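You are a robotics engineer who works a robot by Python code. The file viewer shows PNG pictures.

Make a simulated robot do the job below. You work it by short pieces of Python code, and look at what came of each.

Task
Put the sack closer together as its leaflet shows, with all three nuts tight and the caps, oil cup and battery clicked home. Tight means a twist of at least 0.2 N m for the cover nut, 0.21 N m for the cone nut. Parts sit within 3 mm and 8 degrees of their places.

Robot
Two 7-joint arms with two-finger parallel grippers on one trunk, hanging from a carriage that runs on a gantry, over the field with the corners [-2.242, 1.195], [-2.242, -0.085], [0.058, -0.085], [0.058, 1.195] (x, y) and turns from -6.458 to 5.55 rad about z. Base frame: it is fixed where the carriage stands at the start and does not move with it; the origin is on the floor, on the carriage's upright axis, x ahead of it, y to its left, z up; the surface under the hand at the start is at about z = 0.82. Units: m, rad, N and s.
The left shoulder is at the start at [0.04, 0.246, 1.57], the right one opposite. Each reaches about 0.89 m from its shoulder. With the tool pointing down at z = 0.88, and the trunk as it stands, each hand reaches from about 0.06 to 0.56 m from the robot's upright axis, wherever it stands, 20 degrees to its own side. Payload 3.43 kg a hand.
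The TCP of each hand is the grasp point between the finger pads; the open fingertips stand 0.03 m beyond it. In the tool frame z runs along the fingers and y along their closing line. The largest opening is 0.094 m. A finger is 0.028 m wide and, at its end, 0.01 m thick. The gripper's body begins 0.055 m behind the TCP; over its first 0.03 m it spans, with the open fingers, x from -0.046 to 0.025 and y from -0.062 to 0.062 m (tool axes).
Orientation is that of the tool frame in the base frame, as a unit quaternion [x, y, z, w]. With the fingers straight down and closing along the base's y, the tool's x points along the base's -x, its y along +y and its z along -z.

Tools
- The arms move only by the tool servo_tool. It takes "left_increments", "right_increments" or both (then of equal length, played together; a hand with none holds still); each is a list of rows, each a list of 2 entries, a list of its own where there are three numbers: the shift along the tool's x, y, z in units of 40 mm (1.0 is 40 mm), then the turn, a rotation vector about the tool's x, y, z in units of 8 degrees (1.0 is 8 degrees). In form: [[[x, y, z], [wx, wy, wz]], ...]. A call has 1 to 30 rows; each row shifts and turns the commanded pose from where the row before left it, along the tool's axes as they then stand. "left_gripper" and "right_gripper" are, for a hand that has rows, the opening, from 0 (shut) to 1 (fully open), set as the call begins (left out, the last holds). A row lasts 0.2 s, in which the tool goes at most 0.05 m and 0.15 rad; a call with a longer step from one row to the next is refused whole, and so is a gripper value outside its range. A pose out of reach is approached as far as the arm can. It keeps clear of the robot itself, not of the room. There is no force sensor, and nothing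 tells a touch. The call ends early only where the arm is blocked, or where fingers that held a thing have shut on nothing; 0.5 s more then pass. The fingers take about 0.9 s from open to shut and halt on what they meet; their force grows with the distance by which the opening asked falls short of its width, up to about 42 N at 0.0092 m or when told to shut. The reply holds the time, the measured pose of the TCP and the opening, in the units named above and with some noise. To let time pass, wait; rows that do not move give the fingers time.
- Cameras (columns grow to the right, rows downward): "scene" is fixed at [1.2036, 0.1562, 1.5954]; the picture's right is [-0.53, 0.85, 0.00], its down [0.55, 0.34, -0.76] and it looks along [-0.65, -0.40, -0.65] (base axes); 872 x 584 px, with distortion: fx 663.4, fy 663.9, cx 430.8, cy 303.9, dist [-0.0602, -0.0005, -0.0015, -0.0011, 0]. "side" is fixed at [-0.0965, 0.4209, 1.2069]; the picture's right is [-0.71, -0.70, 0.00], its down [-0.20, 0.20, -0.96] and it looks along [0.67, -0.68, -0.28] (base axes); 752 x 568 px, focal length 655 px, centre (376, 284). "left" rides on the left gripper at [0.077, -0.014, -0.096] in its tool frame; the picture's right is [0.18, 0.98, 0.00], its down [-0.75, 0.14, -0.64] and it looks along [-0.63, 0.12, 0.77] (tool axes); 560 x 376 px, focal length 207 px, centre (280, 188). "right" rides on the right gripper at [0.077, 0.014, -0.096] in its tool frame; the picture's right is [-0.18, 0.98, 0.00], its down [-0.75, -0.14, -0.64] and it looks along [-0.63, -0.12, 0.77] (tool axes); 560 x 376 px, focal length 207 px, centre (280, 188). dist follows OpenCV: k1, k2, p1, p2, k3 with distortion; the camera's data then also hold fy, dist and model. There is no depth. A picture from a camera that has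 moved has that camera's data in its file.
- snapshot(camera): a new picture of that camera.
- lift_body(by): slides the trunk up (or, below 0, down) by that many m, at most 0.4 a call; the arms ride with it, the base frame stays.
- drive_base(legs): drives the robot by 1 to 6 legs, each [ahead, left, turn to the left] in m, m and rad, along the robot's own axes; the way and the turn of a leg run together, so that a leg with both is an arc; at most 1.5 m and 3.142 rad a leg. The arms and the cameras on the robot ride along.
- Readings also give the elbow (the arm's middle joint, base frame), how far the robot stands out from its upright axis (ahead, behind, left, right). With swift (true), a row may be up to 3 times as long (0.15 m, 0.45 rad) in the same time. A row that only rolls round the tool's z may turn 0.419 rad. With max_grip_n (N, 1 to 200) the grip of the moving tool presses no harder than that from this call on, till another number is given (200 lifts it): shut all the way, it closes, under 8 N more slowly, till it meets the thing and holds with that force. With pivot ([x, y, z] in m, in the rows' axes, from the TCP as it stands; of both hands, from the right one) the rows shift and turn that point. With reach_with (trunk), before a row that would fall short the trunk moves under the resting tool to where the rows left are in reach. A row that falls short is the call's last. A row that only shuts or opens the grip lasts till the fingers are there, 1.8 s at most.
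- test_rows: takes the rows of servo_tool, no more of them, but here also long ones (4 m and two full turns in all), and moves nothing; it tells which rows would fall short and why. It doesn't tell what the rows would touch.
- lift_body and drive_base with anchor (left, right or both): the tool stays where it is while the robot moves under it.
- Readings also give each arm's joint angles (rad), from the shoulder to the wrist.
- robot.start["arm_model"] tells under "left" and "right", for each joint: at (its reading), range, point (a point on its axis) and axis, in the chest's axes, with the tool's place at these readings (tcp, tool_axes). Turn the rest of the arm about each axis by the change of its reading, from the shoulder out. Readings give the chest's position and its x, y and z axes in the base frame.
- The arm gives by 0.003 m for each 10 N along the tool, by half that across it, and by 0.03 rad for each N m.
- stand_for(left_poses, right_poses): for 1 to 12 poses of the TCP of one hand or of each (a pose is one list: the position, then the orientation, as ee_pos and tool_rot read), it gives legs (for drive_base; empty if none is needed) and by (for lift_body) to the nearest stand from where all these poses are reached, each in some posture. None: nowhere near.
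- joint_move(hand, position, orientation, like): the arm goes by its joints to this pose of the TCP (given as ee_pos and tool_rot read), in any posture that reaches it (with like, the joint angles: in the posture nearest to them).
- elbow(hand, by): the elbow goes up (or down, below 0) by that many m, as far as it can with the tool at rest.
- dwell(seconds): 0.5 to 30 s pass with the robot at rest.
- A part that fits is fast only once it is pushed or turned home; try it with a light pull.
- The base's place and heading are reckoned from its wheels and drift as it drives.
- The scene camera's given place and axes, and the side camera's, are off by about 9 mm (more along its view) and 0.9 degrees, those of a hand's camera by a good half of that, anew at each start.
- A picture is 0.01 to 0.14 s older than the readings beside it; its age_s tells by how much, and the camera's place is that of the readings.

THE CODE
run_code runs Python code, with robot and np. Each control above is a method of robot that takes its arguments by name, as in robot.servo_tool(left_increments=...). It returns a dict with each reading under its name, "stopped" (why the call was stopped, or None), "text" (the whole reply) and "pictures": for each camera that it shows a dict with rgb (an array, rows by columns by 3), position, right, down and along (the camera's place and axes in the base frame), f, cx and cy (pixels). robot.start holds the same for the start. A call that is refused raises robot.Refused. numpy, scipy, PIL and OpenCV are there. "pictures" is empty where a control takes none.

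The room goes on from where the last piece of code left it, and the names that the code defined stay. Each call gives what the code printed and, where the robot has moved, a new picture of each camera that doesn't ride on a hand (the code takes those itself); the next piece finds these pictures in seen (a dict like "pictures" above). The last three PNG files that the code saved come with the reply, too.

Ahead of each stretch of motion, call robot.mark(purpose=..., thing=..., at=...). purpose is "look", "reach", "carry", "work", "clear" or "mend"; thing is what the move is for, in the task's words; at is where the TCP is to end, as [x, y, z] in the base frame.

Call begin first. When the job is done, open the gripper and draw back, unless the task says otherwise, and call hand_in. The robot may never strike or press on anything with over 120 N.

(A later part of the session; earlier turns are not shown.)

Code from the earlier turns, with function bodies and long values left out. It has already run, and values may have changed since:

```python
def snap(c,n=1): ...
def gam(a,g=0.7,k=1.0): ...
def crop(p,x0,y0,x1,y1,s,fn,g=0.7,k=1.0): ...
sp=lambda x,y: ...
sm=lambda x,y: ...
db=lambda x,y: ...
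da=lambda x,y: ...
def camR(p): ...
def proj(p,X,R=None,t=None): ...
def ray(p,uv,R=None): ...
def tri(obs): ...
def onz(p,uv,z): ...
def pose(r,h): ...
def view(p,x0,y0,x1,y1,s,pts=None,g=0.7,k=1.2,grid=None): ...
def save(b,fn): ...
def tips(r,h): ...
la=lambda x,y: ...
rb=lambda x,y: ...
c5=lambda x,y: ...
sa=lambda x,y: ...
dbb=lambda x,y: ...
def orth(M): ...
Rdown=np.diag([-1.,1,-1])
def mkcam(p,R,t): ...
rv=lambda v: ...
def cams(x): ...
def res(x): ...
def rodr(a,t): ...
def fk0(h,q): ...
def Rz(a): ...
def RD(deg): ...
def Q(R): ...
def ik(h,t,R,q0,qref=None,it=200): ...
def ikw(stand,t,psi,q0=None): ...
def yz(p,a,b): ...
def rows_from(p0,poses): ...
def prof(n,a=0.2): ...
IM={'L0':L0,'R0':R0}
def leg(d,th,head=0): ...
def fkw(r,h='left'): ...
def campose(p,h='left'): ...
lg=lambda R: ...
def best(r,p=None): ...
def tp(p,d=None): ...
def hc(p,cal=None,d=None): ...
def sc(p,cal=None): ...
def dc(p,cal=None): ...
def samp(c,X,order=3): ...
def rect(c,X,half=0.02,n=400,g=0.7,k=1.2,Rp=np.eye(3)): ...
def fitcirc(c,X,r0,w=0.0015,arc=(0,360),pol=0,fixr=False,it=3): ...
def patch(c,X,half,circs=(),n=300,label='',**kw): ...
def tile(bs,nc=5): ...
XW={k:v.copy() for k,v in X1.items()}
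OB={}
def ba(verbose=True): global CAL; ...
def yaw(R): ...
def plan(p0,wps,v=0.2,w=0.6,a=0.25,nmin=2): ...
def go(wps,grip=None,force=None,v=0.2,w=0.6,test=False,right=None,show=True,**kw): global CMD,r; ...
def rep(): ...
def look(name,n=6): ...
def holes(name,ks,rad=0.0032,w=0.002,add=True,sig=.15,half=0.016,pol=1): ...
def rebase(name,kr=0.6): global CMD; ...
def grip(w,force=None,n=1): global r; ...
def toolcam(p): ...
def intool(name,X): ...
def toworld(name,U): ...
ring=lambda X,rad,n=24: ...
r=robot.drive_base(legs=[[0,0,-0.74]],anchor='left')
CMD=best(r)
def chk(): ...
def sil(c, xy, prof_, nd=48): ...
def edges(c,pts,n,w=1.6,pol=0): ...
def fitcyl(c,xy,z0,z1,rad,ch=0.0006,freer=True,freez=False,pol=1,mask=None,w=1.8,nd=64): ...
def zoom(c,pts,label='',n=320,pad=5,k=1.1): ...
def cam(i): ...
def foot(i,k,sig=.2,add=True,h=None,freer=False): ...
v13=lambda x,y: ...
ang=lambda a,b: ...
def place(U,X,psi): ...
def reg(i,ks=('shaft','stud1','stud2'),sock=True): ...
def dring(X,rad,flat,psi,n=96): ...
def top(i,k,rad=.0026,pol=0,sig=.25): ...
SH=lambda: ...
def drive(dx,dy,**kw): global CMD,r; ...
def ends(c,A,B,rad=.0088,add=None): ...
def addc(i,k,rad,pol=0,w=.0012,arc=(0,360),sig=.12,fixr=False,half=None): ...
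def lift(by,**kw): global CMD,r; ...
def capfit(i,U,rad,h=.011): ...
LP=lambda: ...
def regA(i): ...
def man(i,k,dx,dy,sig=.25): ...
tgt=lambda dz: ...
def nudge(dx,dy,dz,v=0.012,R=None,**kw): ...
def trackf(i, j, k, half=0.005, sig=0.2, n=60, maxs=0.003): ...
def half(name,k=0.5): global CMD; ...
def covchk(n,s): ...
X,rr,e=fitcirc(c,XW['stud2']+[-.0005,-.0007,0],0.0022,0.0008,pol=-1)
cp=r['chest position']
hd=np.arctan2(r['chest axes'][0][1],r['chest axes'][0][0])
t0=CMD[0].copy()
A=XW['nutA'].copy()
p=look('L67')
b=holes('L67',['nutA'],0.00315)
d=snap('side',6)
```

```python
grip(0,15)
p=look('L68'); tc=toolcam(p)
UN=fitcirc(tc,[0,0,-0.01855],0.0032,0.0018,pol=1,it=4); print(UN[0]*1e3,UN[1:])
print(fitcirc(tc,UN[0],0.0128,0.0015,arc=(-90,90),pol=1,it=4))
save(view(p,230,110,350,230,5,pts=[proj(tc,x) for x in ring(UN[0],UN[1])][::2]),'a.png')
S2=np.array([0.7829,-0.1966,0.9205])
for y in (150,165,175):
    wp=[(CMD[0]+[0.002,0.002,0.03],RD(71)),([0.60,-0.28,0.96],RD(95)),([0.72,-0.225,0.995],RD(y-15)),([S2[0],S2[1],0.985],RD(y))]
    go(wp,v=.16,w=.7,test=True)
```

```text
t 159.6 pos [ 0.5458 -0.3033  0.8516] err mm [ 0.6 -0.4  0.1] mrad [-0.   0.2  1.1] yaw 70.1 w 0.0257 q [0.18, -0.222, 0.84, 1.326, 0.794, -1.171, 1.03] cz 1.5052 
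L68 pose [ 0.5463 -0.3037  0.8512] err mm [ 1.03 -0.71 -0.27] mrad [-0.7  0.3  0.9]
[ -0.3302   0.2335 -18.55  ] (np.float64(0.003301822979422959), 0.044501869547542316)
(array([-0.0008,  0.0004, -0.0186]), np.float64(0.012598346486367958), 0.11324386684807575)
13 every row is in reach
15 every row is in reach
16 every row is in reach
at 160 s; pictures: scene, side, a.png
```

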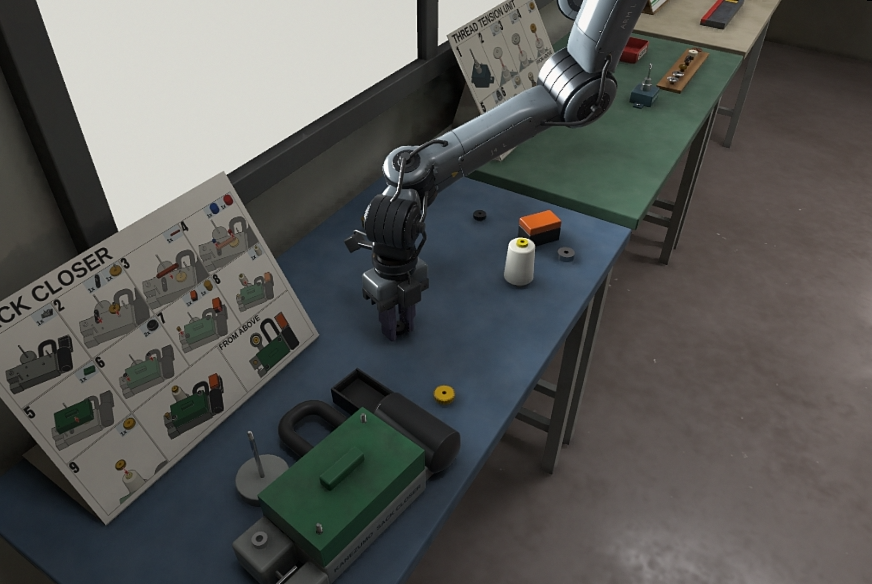

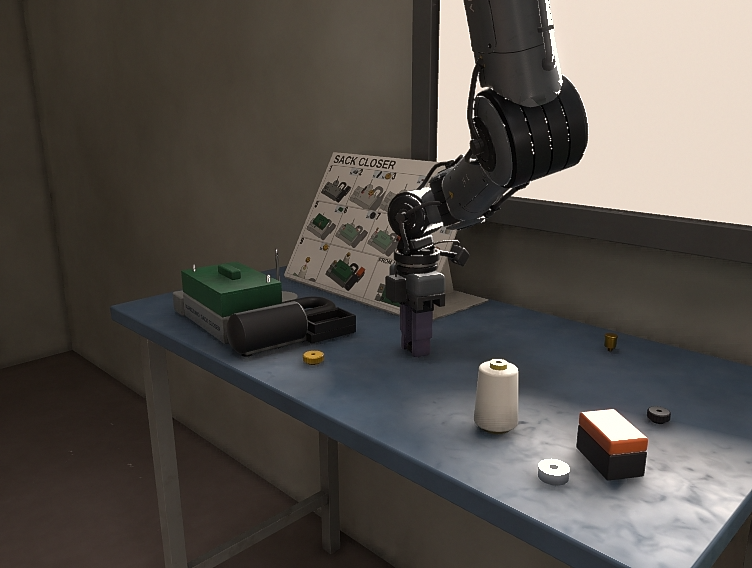

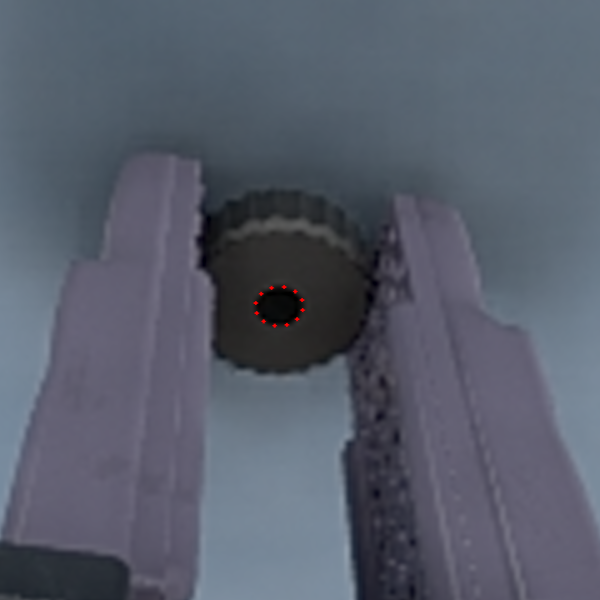

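```python
robot.mark(purpose='carry',thing='cover nut (black)',at=[S2[0],S2[1],0.947])
y=160
wp=[(CMD[0]+[0.002,0.002,0.03],RD(71)),([0.60,-0.28,0.96],RD(95)),([0.72,-0.225,0.995],RD(y-15)),([S2[0],S2[1],0.985],RD(y))]
go(wp,v=.16,w=.7); chk()
p=look('L69'); tc=toolcam(p); c=cam('L69')
U2=fitcirc(tc,UN[0],0.0032,0.0018,pol=1,it=4); print(U2[0]*1e3,U2[1:])
save(view(p,0,0,560,376,2,pts=[proj(c,XW[k]) for k in ('stud1','stud2','spin','sock','bay1','bay2')]),'a.png')
save(view(p,250,110,320,190,10,pts=[proj(c,S2)]),'b.png')
```

```text
t 163.2 pos [ 0.7843 -0.1959  0.9866] err mm [1.4 0.7 1.6] mrad [-2.2 -1.6  2.7] yaw 160.2 w 0.0256 q [0.293, 0.363, 0.951, 1.096, 1.154, -1.531, 2.03] cz 1.5048 
L69 pose [ 0.784  -0.1952  0.9858] err mm [1.1  1.39 0.84] mrad [-1.7 -1.4  2.3]
[ -0.3383   0.2247 -18.55  ] (np.float64(0.0032399760883903912), 0.04223575968815352)
at 163 s; pictures: scene, side, a.png, b.png
```

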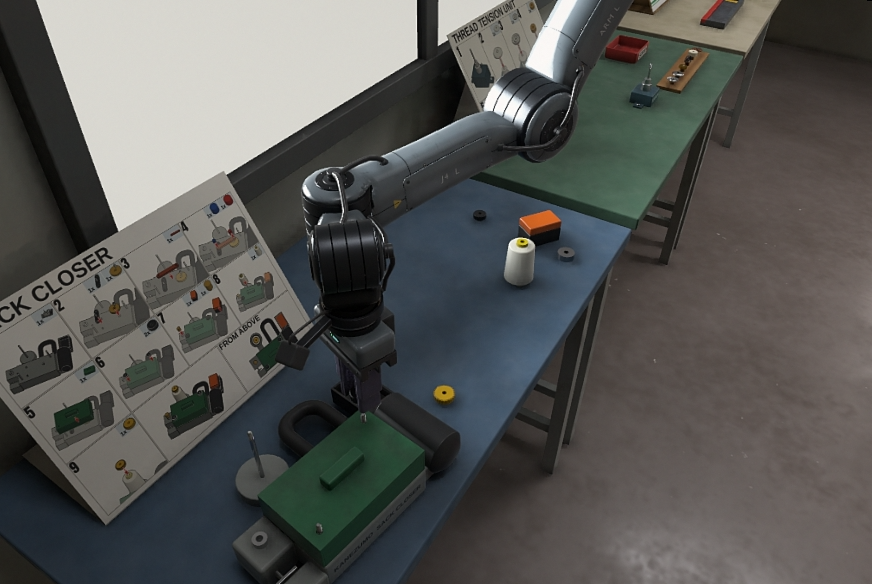

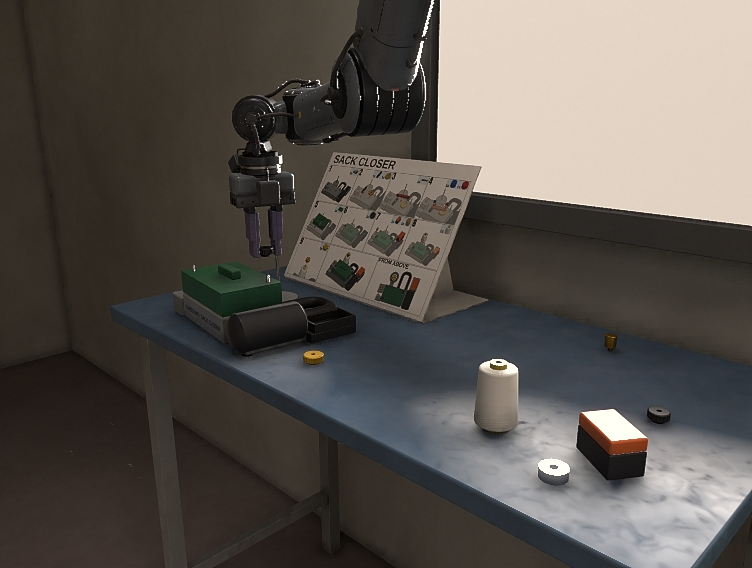

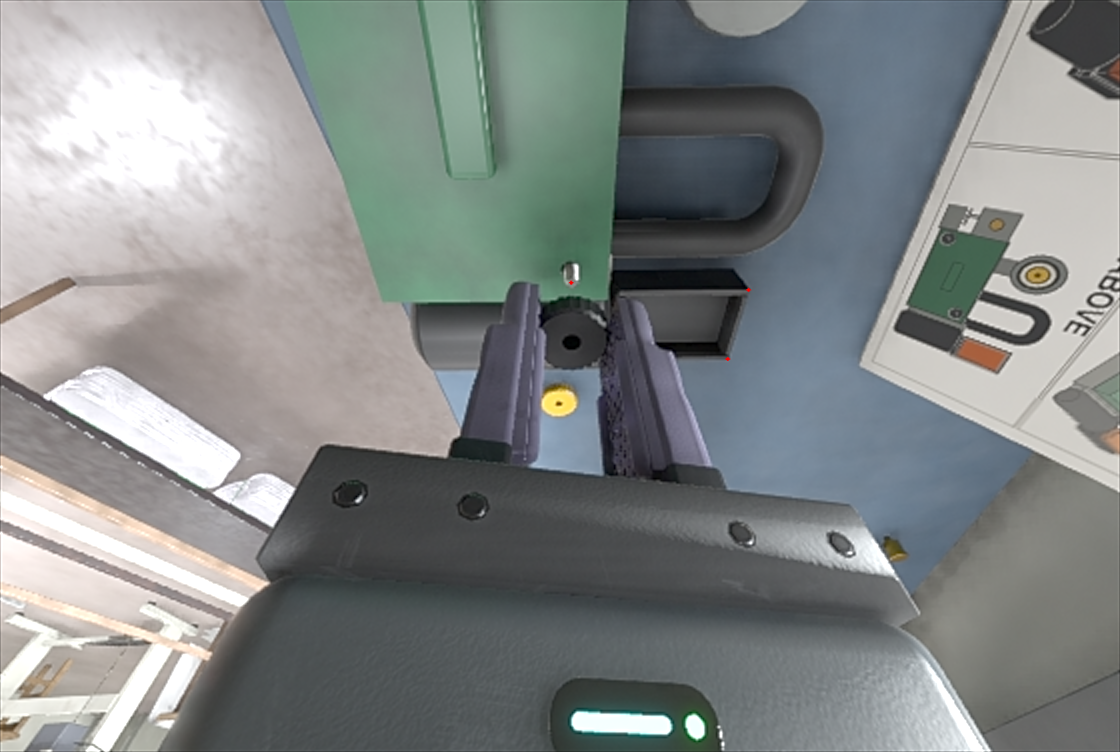

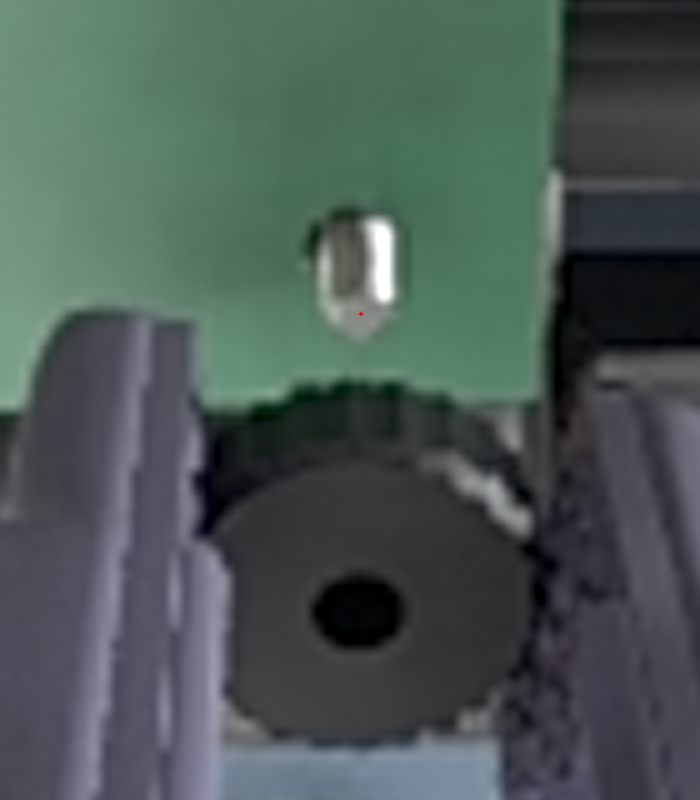

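```python
OB['L69','stud2']=(np.array([250+358.5/10,110+316.5/10])-0.0,0.25)
print(onz(c,OB['L69','stud2'][0],0.9205), proj(c,S2))
OB['L64','stud2']=(proj(cam('L64'),X),0.15)
b=holes('L69',['ynut'],0.003); ba(False); print(XW['stud2'],XW['stud1'],XW['ynut'],tp(IM['L69'])[0])
S2=XW['stud2'].copy()
half('L69')
T,R=place([UN[0][0],UN[0][1],-0.0319],S2+[0,0,0.002],160); print(T)
go([(T+[0,0,0.012],R),(T,R)],v=.04); chk()
p=look('L70'); d=snap('side',8); s=snap('scene',8)
print((toworld('L70',[UN[0][0],UN[0][1],-0.0319])-S2)*1e3)
cd=dc(d); cs=sc(s)
u=proj(cd,S2); u2=proj(cs,S2)
save(np.hstack([view(d,int(u[0])-25,int(u[1])-30,int(u[0])+25,int(u[1])+20,12,k=1.8,pts=[u]),view(s,int(u2[0])-25,int(u2[1])-30,int(u2[0])+25,int(u2[1])+20,12,k=1.8,pts=[u2])]),'a.png')
```

```text
[ 0.7827 -0.1963  0.9205] [286.1189 141.378 ]
L69 ynut [ 0.6299 -0.1647  0.832 ] [-0.1  -0.11] r 2.61 0.06
[ 0.783  -0.1963  0.9207] [ 0.9363 -0.1471  0.9206] [ 0.6301 -0.1646  0.832 ] [ 0.7842 -0.1951  0.9858]
[ 0.7828 -0.1959  0.9546]
t 164.8 pos [ 0.7821 -0.1957  0.9522] err mm [-0.7  0.2 -2.4] mrad [-0.2 -0.9  1.6] yaw 160.1 w 0.0256 q [0.361, 0.326, 1.082, 1.014, 1.031, -1.37, 2.053] cz 1.5048 
L70 pose [ 0.7821 -0.1952  0.9522] err mm [-0.7   0.75 -2.44] mrad [ 0.3 -1.   1.4]
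[-0.6694  0.7581 -0.436 ]
at 165 s; pictures: scene, side, a.png
```

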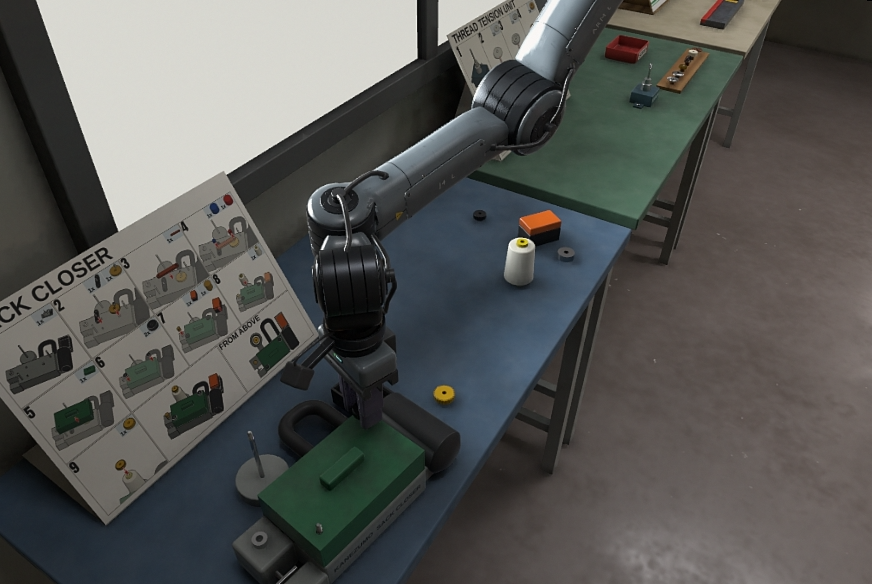

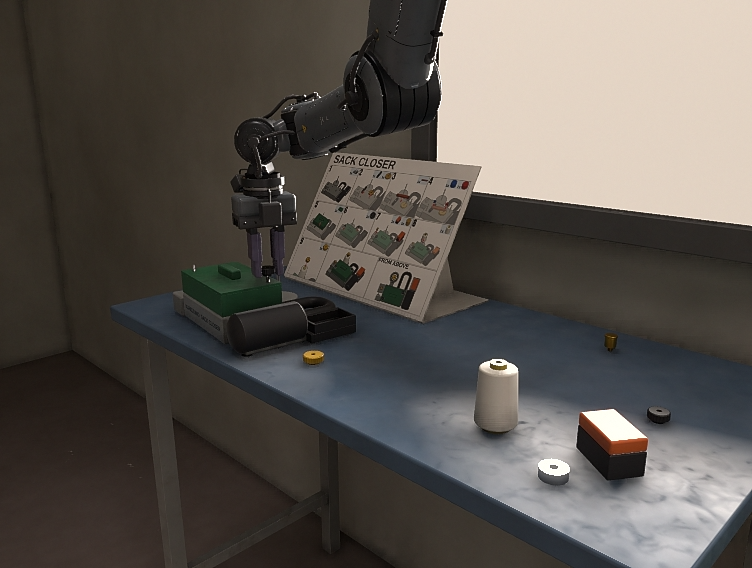

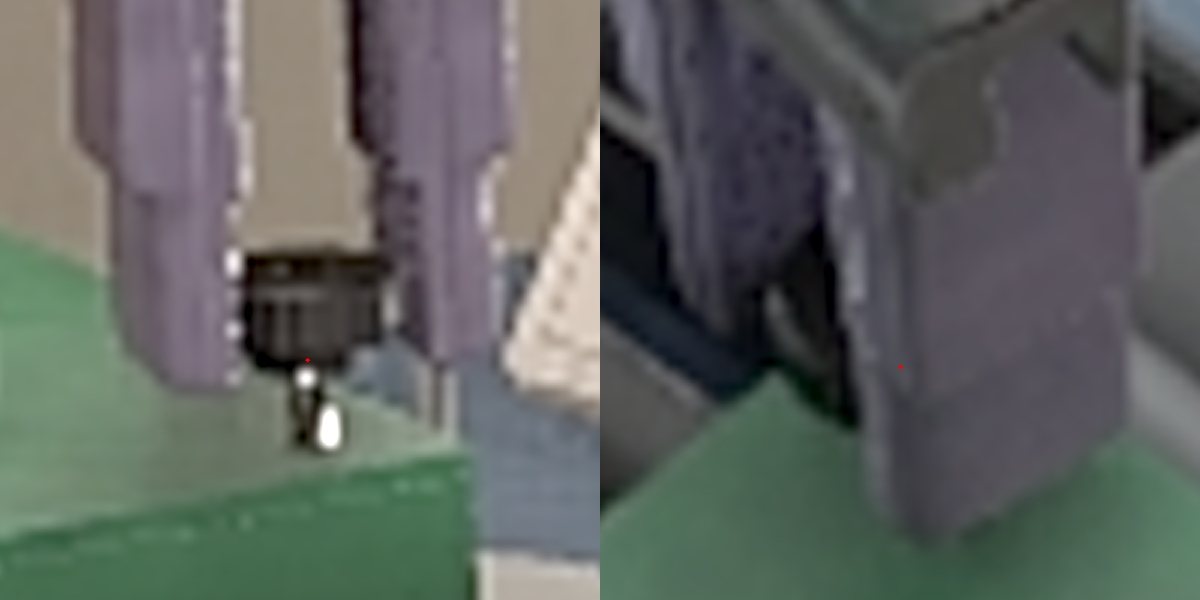

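```python
tc=toolcam(p); U2=fitcirc(tc,UN[0],0.0032,0.0018,pol=1,it=4); print(U2[0]*1e3,U2[1:])
c=cam('L70')
save(view(p,0,0,560,376,2,pts=[proj(c,XW[k]) for k in ('stud1','stud2','spin','sock','bay1','bay2','ynut')]),'a.png')
print([k for k in XW])
print(r['text'])
```

```text
[ -0.3532   0.2392 -18.55  ] (np.float64(0.003247865197923809), 0.048580068199833404)
['oil', 'nutB', 'covh_far', 'covh_near', 'cov1', 'cov2', 'cov3', 'cov4', 'cov2b', 'cov3b', 'cone', 'gray', 'linkA', 'linkB', 'blue', 'red', 'nutA', 'crank', 'crankpin', 'rockA', 'rockB', 'rockpin', 'ynut', 'stud1', 'stud1b', 'stud2', 'stud2b', 'spin', 'spinb', 'pin1', 'pin2', 'shaft', 'sock', 'bay1', 'bay2', 'bat1', 'bat2', 'bat3', 'bat4', 'rA2', 'rB2', 'pin1b', 'pin2b', 'shaftb', 'lev1', 'lev2', 'cr2', 'cp', 'lp', 'lpb', 'lkA', 'lkB', 'cp2', 'lv1', 'lv2', 'cr3', 'cp3', 'cr4']
clock: 164.8
left_ee_pos: [0.7826, -0.1949, 0.9519]
left_tool_rot: [0.985, -0.172, 0.001, 0.0]
left_grip_width: 0.0256
left_joint angles: [0.361, 0.326, 1.082, 1.014, 1.031, -1.37, 2.053]
left_elbow: [0.4636, -0.1589, 1.2173]
right_ee_pos: [-0.0249, -0.3946, 1.7153]
right_tool_rot: [-0.115, -0.012, -0.53, 0.84]
right_grip_width: 0.0938
right_joint angles: [0.38, -0.089, -0.188, 2.403, -0.211, 0.49, -0.033]
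right_elbow: [-0.1139, -0.2959, 1.2037]
left joints allow a turn about the tool's z of: [6.283, -2.269]
trunk travel left (down, up): [-0.657, 0.124]
robot x, y, heading: [0.0574, -0.0685, -1.391]
stands out: [0.423, 0.094, 0.79, 0.308]
chest position: [0.0563, -0.0697, 1.5048]
chest axes: [[0.1841, -0.9829, 0.0], [0.9829, 0.1841, 0.0001], [0.0, 0.0, 1.0]]
at 165 s; pictures: a.png
```

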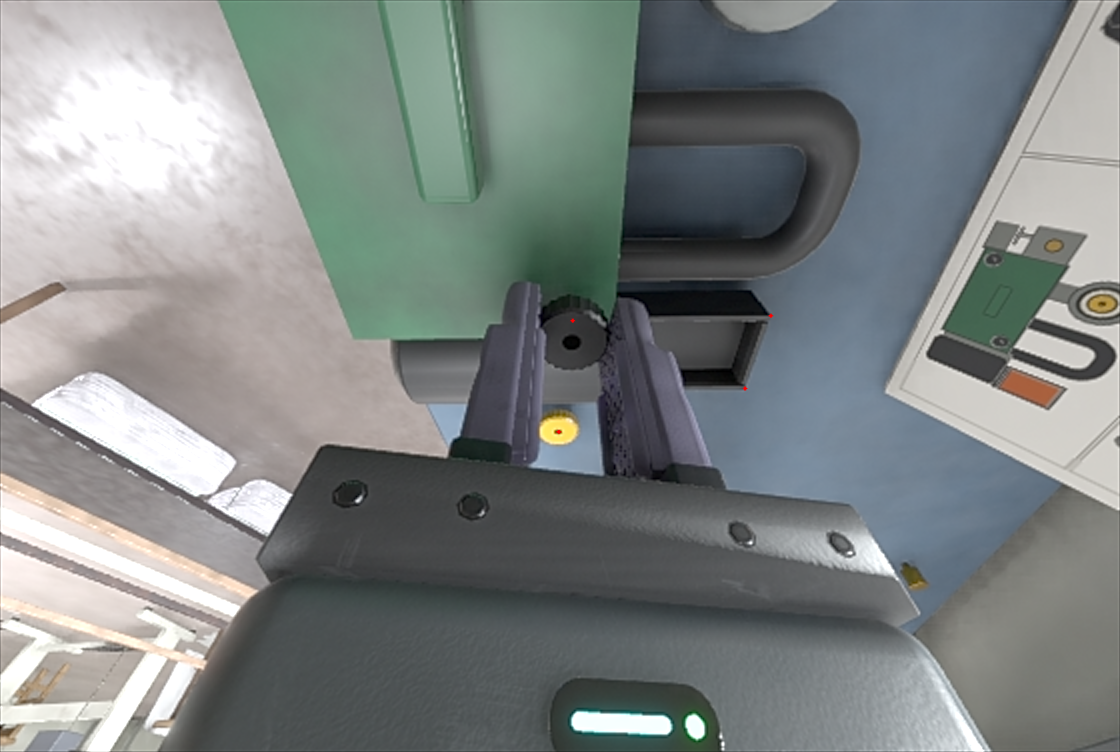

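```python
CMD=(CMD[0]+[0,0,-0.002],CMD[1])
go([(CMD[0]+[0.0006,-0.0006,-0.0005],CMD[1]),(CMD[0]+[0.0006,-0.0006,-0.005],CMD[1])],v=.008); chk()
def nutchk(n,S,U0,rad=0.0032,zb=-0.0319):
    global p,d
    p=look(n); d=snap('side',8); tc=toolcam(p); U2=fitcirc(tc,U0,rad,0.0018,pol=1,it=4); print('in hand',U2[0]*1e3,U2[1:])
    print('bottom-stud',(toworld(n,[U0[0],U0[1],zb])-S)*1e3, r['left joints allow a turn about the tool\'s z of'])
    u=proj(dc(d),S)
    save(np.hstack([view(d,int(u[0])-25,int(u[1])-30,int(u[0])+25,int(u[1])+20,12,k=1.8,pts=[u]),view(p,250,135,325,210,8,k=1.5)]),'a.png')
nutchk('L71',S2,UN[0])
```

```text
t 165.9 pos [ 0.7832 -0.1976  0.9482] err mm [-0.2 -1.1  0.6] mrad [-2.6 -1.1  0.5] yaw 160.0 w 0.0256 q [0.374, 0.326, 1.101, 0.997, 1.011, -1.347, 2.059] cz 1.5048 
L71 pose [ 0.7834 -0.197   0.9475] err mm [-0.06 -0.46 -0.15] mrad [-2.4 -1.4 -0. ]
in hand [ -0.3416   0.2253 -18.55  ] (np.float64(0.003229845090907764), 0.050729359413193675)
bottom-stud [ 0.5874 -1.1393 -5.148 ] [6.283, -2.269]
at 166 s; pictures: scene, side, a.png
```

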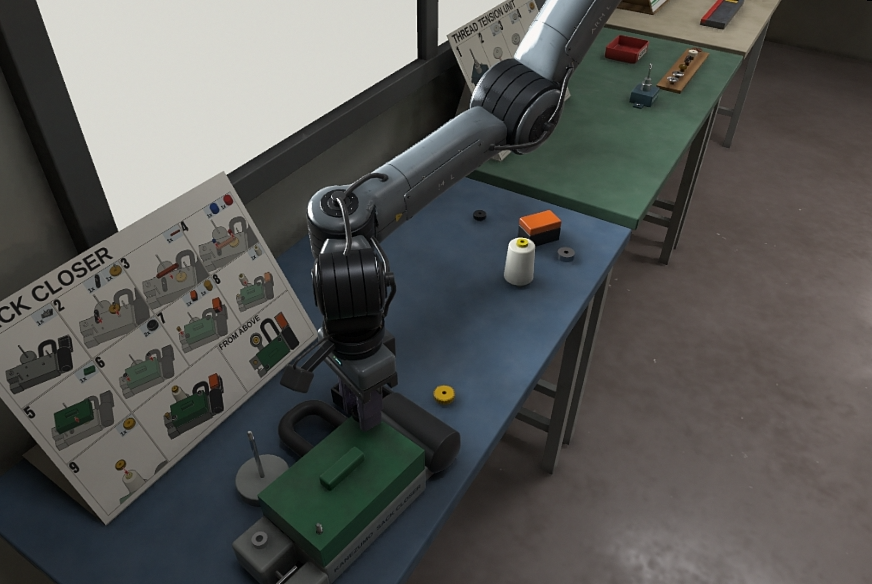

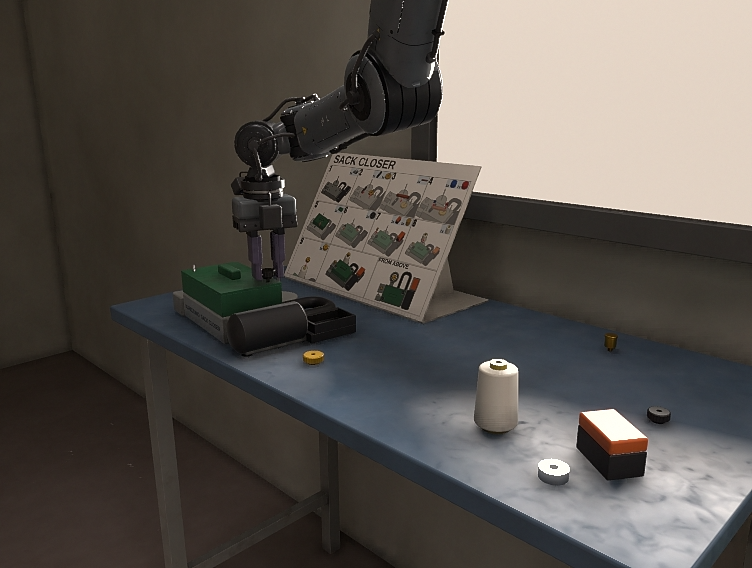

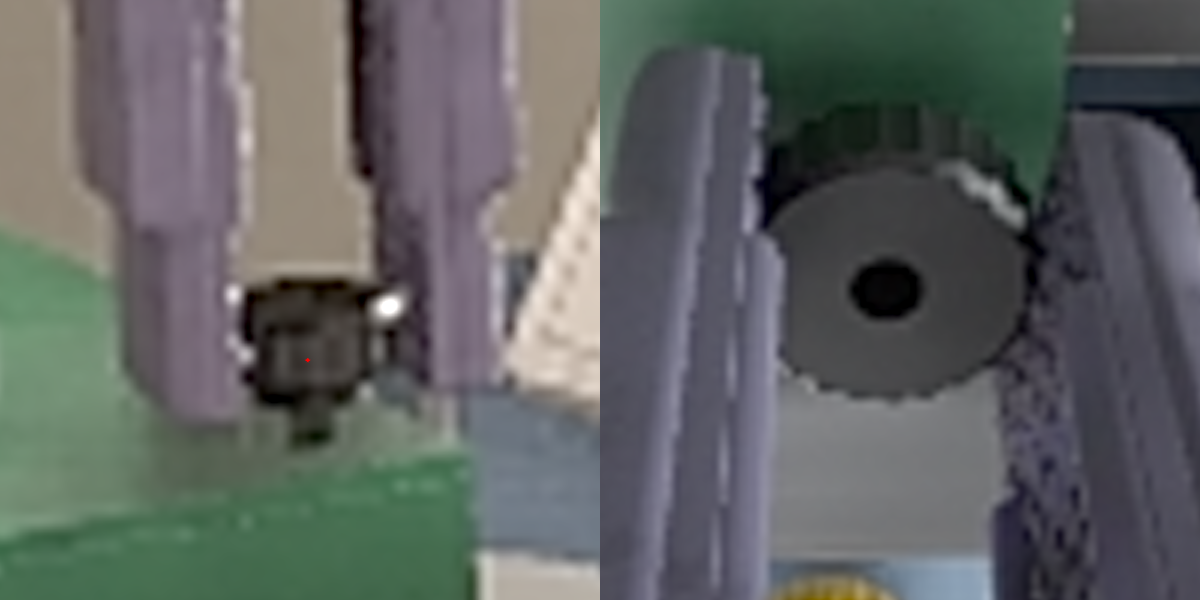

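```python
nudge(-0.0003,0.0006,-0.0035,v=.008)
nutchk('L72',S2,UN[0])
```

```text
t 167.2 pos [ 0.782  -0.1971  0.9464] err mm [-1.1 -1.2  2.3] mrad [-0.6 -2.1  0.9] yaw 160.1 w 0.0251 q [0.375, 0.323, 1.108, 0.995, 1.005, -1.337, 2.061] cz 1.5049 
L72 pose [ 0.7821 -0.1965  0.9456] err mm [-1.03 -0.54  1.44] mrad [-0.2 -2.7  0.6]
in hand [ -0.7      0.1307 -18.55  ] (np.float64(0.0032246082415948937), 0.02971434454949673)
bottom-stud [-0.6425 -0.5474 -7.0591] [6.283, -2.269]
at 167 s; pictures: scene, side, a.png
```

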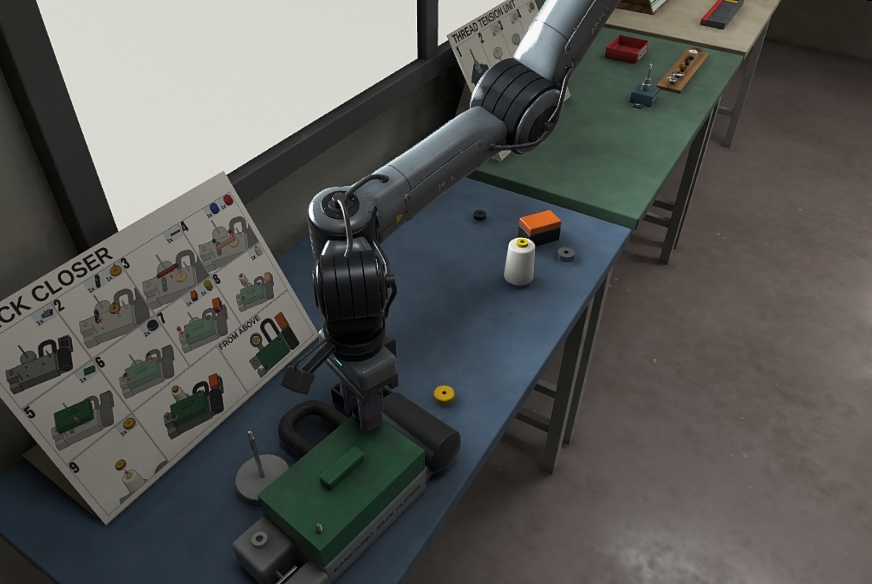

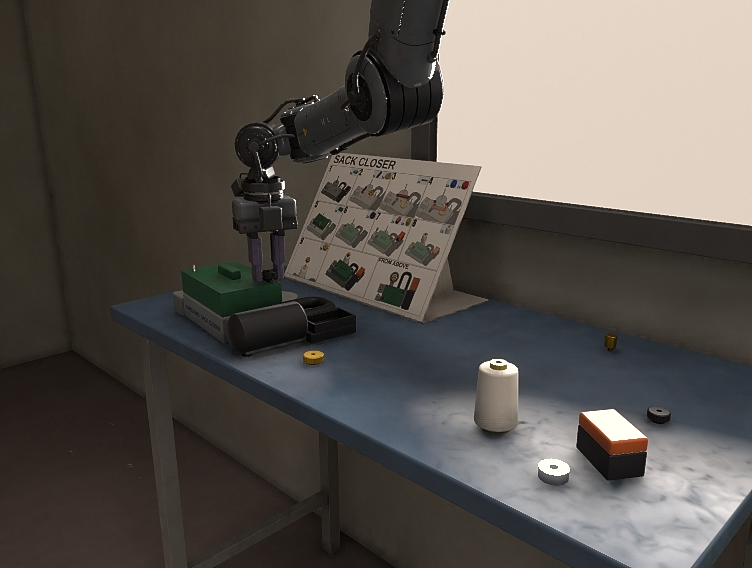

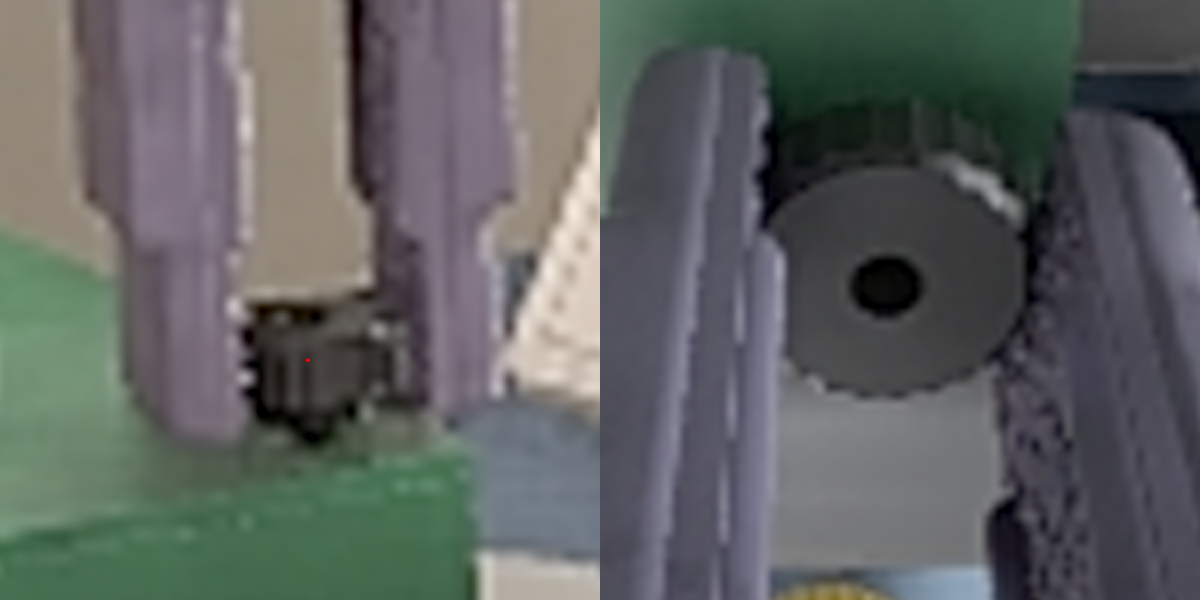

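```python
def twist(deg,dz=0,U=(0,0),step=0.25,force=None,gripw=None,dxy=(0,0),test=False):
    # deg>0: clockwise from above
    global r,CMD
    a=np.radians(deg); n=max(2,int(np.ceil(abs(a)/step+1.5))); u=prof(n,min(.5,1.5/n)); du=np.diff(np.r_[0,u])
    piv=Rdown@np.array([U[0],U[1],0]); t,R=CMD; P=t+R@piv; rows=[]
    for k in du:
        sh=R.T@np.array([dxy[0]*k,dxy[1]*k,0])+[0,0,-dz*k]
        rows.append([(sh/0.04).tolist(),[0,0,float(a*k/np.radians(8))]]); P=P+R@sh; R=R@Rz(a*k)
    args=dict(left_increments=rows)
    if np.any(piv): args['pivot']=piv.tolist()
    tt=robot.test_rows(**args)['text']
    if test or 'every row' not in tt:
        print(n,tt)
        if test: return
        raise ValueError(tt)
    if force: args['max_grip_n']=force; args['left_gripper']=0
    if gripw is not None: args['left_gripper']=gripw/0.094
    r=robot.servo_tool(**args); CMD=(P-R@piv,R); rep()
robot.mark(purpose='work',thing='cover nut (black): screw it tight',at=[S2[0],S2[1],0.941])
try: twist(180,-0.0006,(-0.0005,0.0001),0.25)
except robot.Refused as e:
    print('refused',e); twist(180,-0.0006,(-0.0005,0.0001),0.145)
nutchk('L73',S2,UN[0])
```

```text
t 170.6 pos [ 0.7839 -0.1966  0.9439] err mm [-0.1 -0.2  0.4] mrad [-0.7  4.9 -4. ] yaw -20.2 w 0.0242 q [0.113, 0.342, 1.129, 1.127, -0.478, -1.48, 0.354] cz 1.5027 
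L73 pose [ 0.7833 -0.1968  0.9443] err mm [-0.69 -0.33  0.77] mrad [-0.6  5.3 -3.7]
in hand [ -0.4424   0.1652 -18.55  ] (np.float64(0.0033661953053622947), 0.06855347702435677)
bottom-stud [-0.1497 -0.209  -8.3268] [5.061, -5.411]
at 171 s; pictures: scene, side, a.png
```

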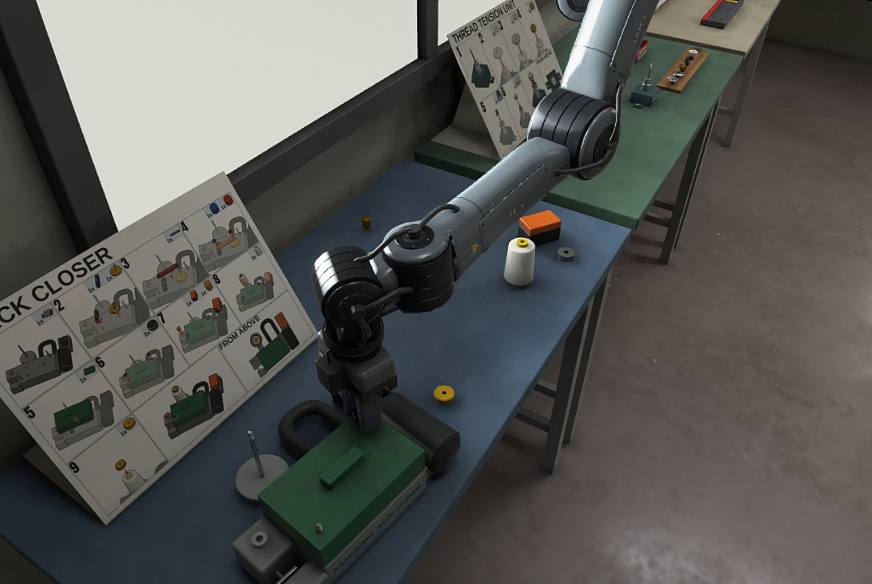

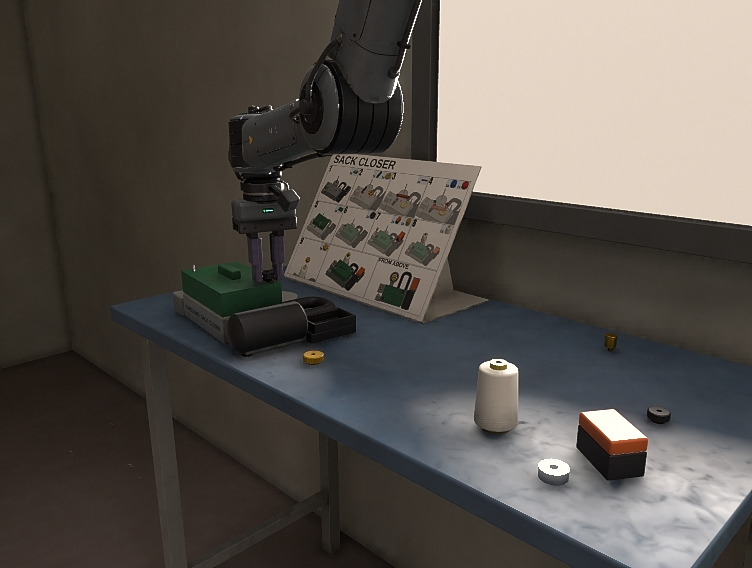

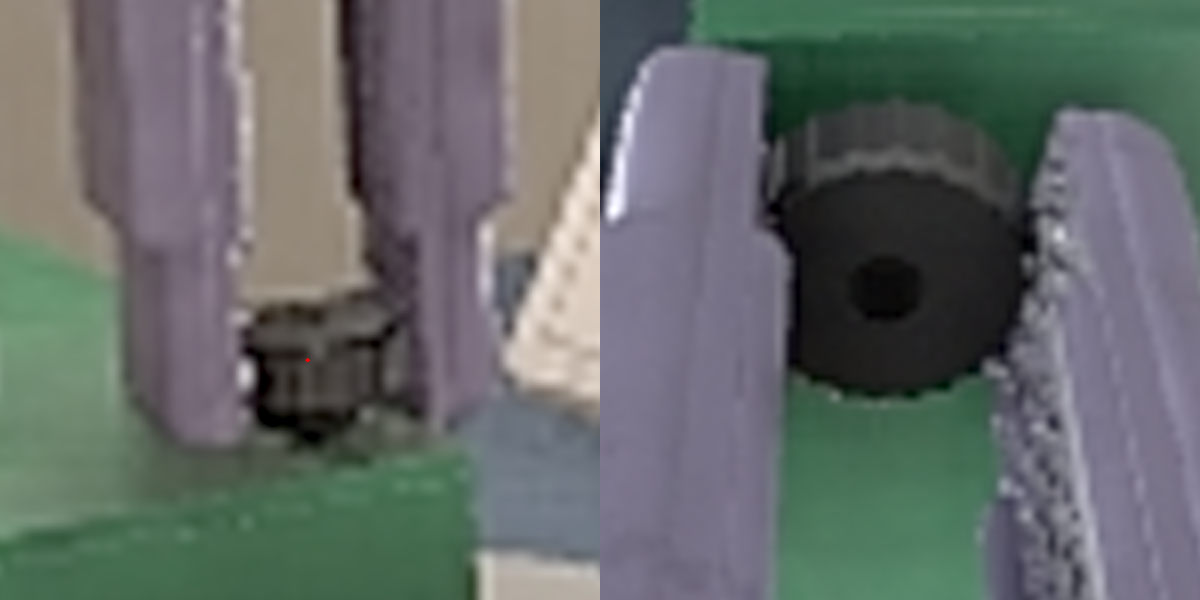

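```python
twist(240,-0.0016,(-0.0004,0.0001),0.25)
nutchk('L74',S2,UN[0])
```

```text
t 174.7 pos [ 0.7839 -0.1964  0.9437] err mm [ 0.2 -0.6  1.8] mrad [-4.7  3.1 -0.8] yaw 100.0 w 0.0242 q [-0.129, 0.941, 0.236, 0.888, -1.194, -0.51, -2.484] cz 1.5032 
L74 pose [ 0.7837 -0.1963  0.9438] err mm [ 0.05 -0.52  1.86] mrad [-5.   2.7 -1.4]
in hand [ -0.2251   0.3392 -18.55  ] (np.float64(0.0032414074138486515), 0.03486571918388082)
bottom-stud [ 0.4138 -0.6027 -8.8384] [0.873, -6.283]
at 175 s; pictures: scene, side, a.png
```

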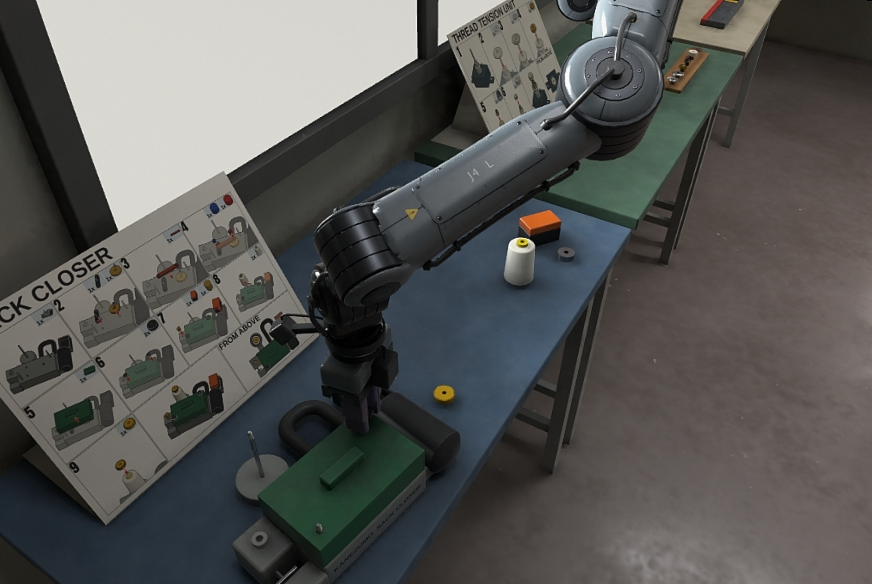

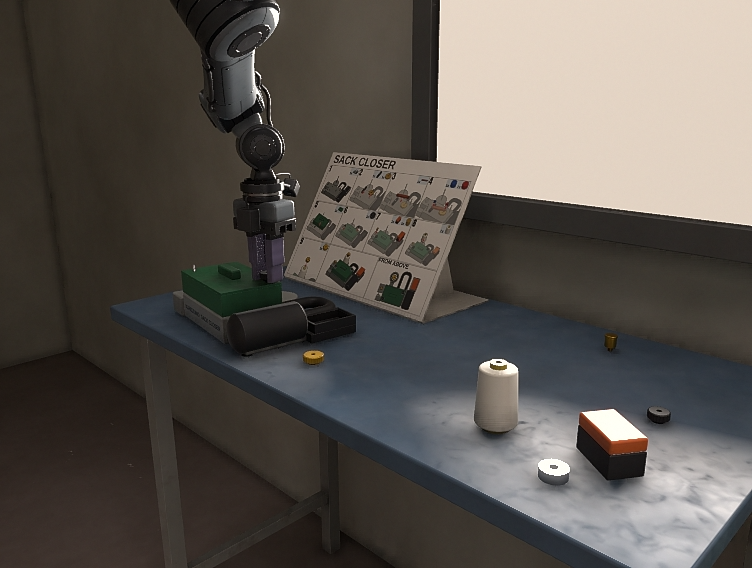

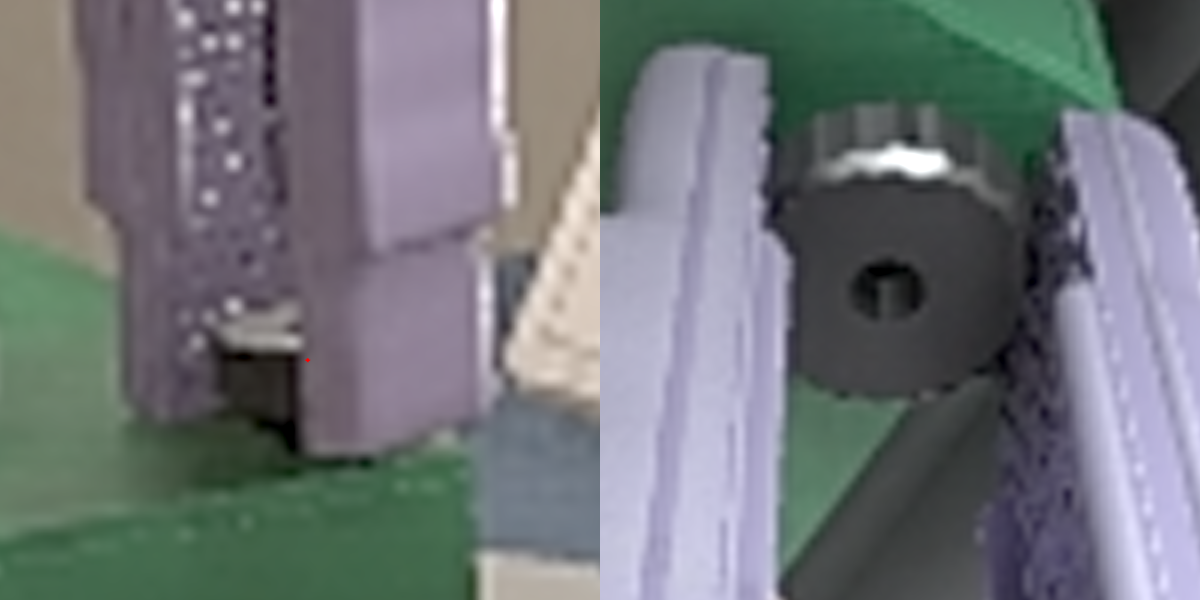

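```python
grip(0.036)
p=look('L75'); XW['nA2']=np.array([S2[0],S2[1],0.9253]); b=holes('L75',['nA2'],0.0032)
twist(-440,0.0012,(0,0),0.36,dxy=(S2[0]-CMD[0][0],S2[1]-CMD[0][1]))
p=look('L76'); b+=holes('L76',['nA2'],0.0032); ba(False); print(XW['nA2'],intool('L75',XW['nA2'])*1e3,intool('L76',XW['nA2'])*1e3)
d=snap('side',8); u=proj(dc(d),S2)
save(np.hstack([view(d,int(u[0])-25,int(u[1])-30,int(u[0])+25,int(u[1])+20,12,k=1.8,pts=[u]),np.vstack(b)]),'a.png'); print(r['left joints allow a turn about the tool\'s z of'])
```

```text
t 175.7 pos [ 0.7838 -0.1962  0.9426] err mm [ 0.1 -0.4  0.7] mrad [-4.7  1.6  4.9] yaw 100.3 w 0.0355 q [-0.127, 0.939, 0.236, 0.885, -1.192, -0.511, -2.482] cz 1.5032 
L75 pose [ 0.7837 -0.196   0.9426] err mm [ 0.01 -0.16  0.72] mrad [-5.1  2.1  5.7]
L75 nA2 [ 0.7835 -0.1968  0.9253] [ 0.42 -0.54] r 3.26 0.04
t 180.8 pos [ 0.7834 -0.1956  0.9448] err mm [0.4 0.7 1.7] mrad [-2.2  1.3  7.6] yaw -179.6 w 0.0355 q [0.436, 0.34, 1.171, 0.946, 1.094, -1.264, 2.281] cz 1.5032 
L76 pose [ 0.7834 -0.1948  0.9448] err mm [0.38 1.42 1.64] mrad [-2.7  1.3  7.6]
L76 nA2 [ 0.7834 -0.1959  0.9253] [0.33 0.4 ] r 3.22 0.06
[ 0.783  -0.1961  0.9244] [ -0.004    0.4983 -18.323 ] [  0.5585   1.1081 -20.2568]
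[6.283, -1.92]
at 181 s; pictures: scene, side, a.png
```

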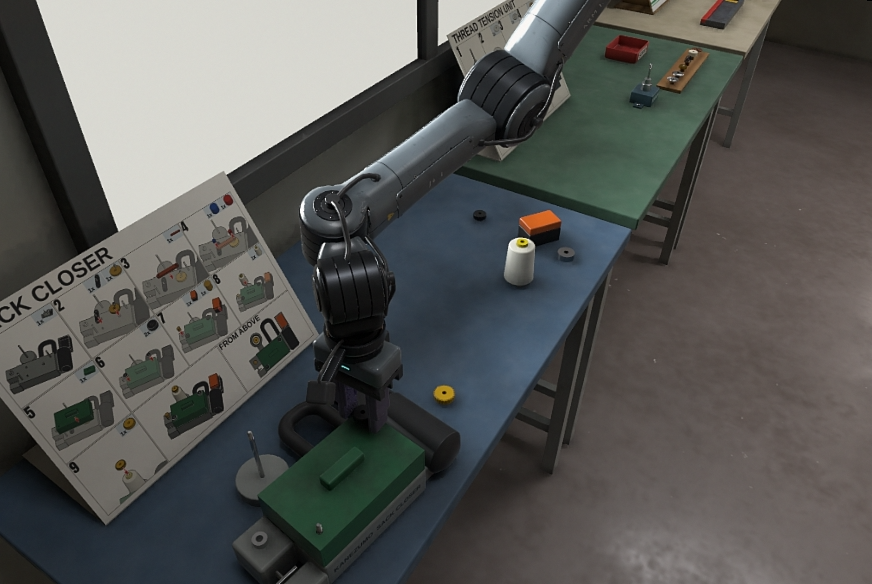

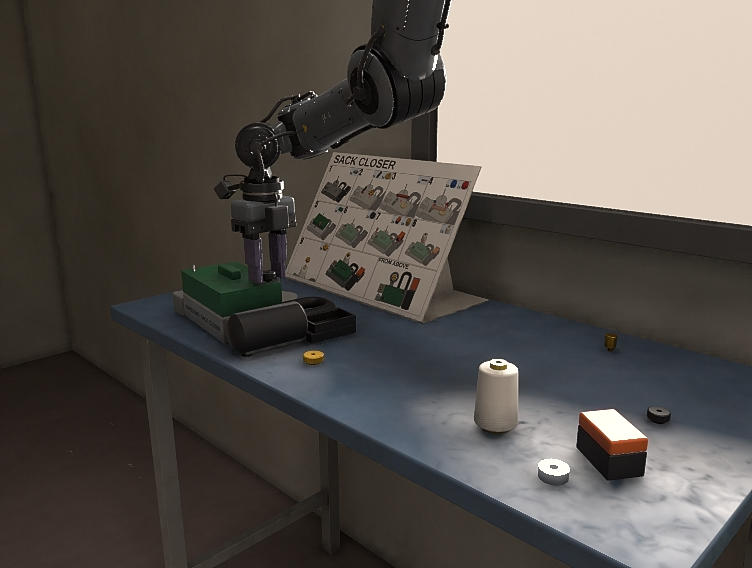

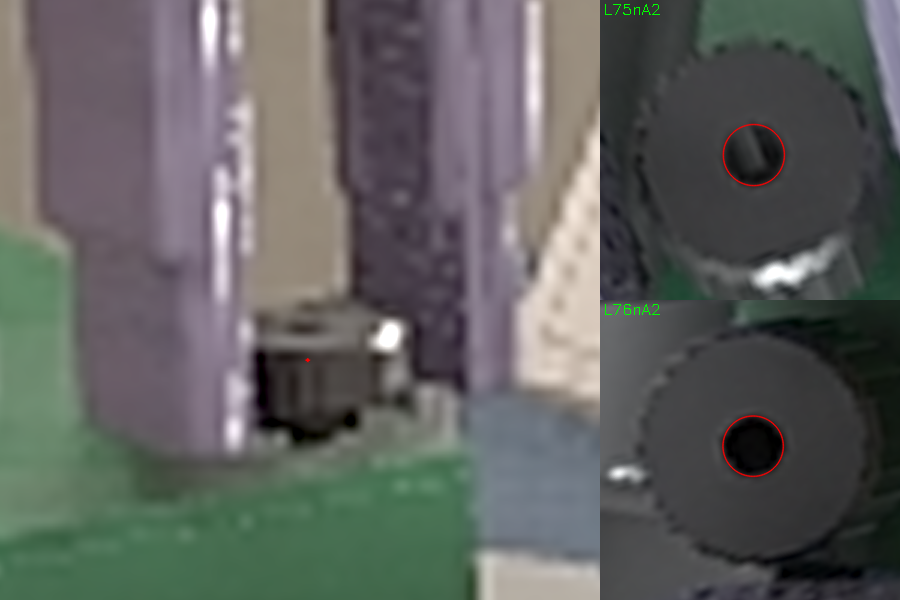

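```python
nudge(-0.0002,-0.0007,-0.0015,v=.01)
grip(0,25)
nutchk('L77',S2,np.array([0,0,-0.0187]))
twist(300,-0.0015,(0,0),0.25)
nutchk('L78',S2,np.array([0,0,-0.0187]))
```

```text
t 181.6 pos [ 0.7831 -0.1955  0.9434] err mm [0.3 1.5 1.7] mrad [-1.4  2.   3.1] yaw -179.8 w 0.0355 q [0.436, 0.339, 1.175, 0.944, 1.089, -1.258, 2.281] cz 1.5032 
t 182.5 pos [ 0.783  -0.1962  0.9435] err mm [0.2 0.7 1.9] mrad [-3.8  2.9  3.1] yaw -179.8 w 0.0255 q [0.438, 0.34, 1.175, 0.942, 1.089, -1.26, 2.281] cz 1.5032 
L77 pose [ 0.7824 -0.1958  0.9433] err mm [-0.44  1.15  1.69] mrad [-4.1  3.1  3.5]
in hand [ -0.3189   0.3464 -18.7   ] (np.float64(0.00330674633285773), 0.051693383692094974)
bottom-stud [-0.7393  0.3213 -9.3059] [6.283, -1.92]
t 187.4 pos [ 0.7842 -0.1962  0.9429] err mm [1.4 0.8 2.8] mrad [-1.4  3.4  2.4] yaw -119.9 w 0.0244 q [-0.002, 0.606, 0.881, 0.902, -1.152, -1.159, -0.564] cz 1.5045 
L78 pose [ 0.7832 -0.1963  0.9425] err mm [0.38 0.62 2.36] mrad [-1.4  4.   2.8]
in hand [ -0.0409   0.3658 -18.7   ] (np.float64(0.0032027819271648324), 0.08833803971824339)
bottom-stud [  0.0562  -0.1262 -10.1425] [3.316, -6.283]
at 187 s; pictures: scene, side, a.png
```

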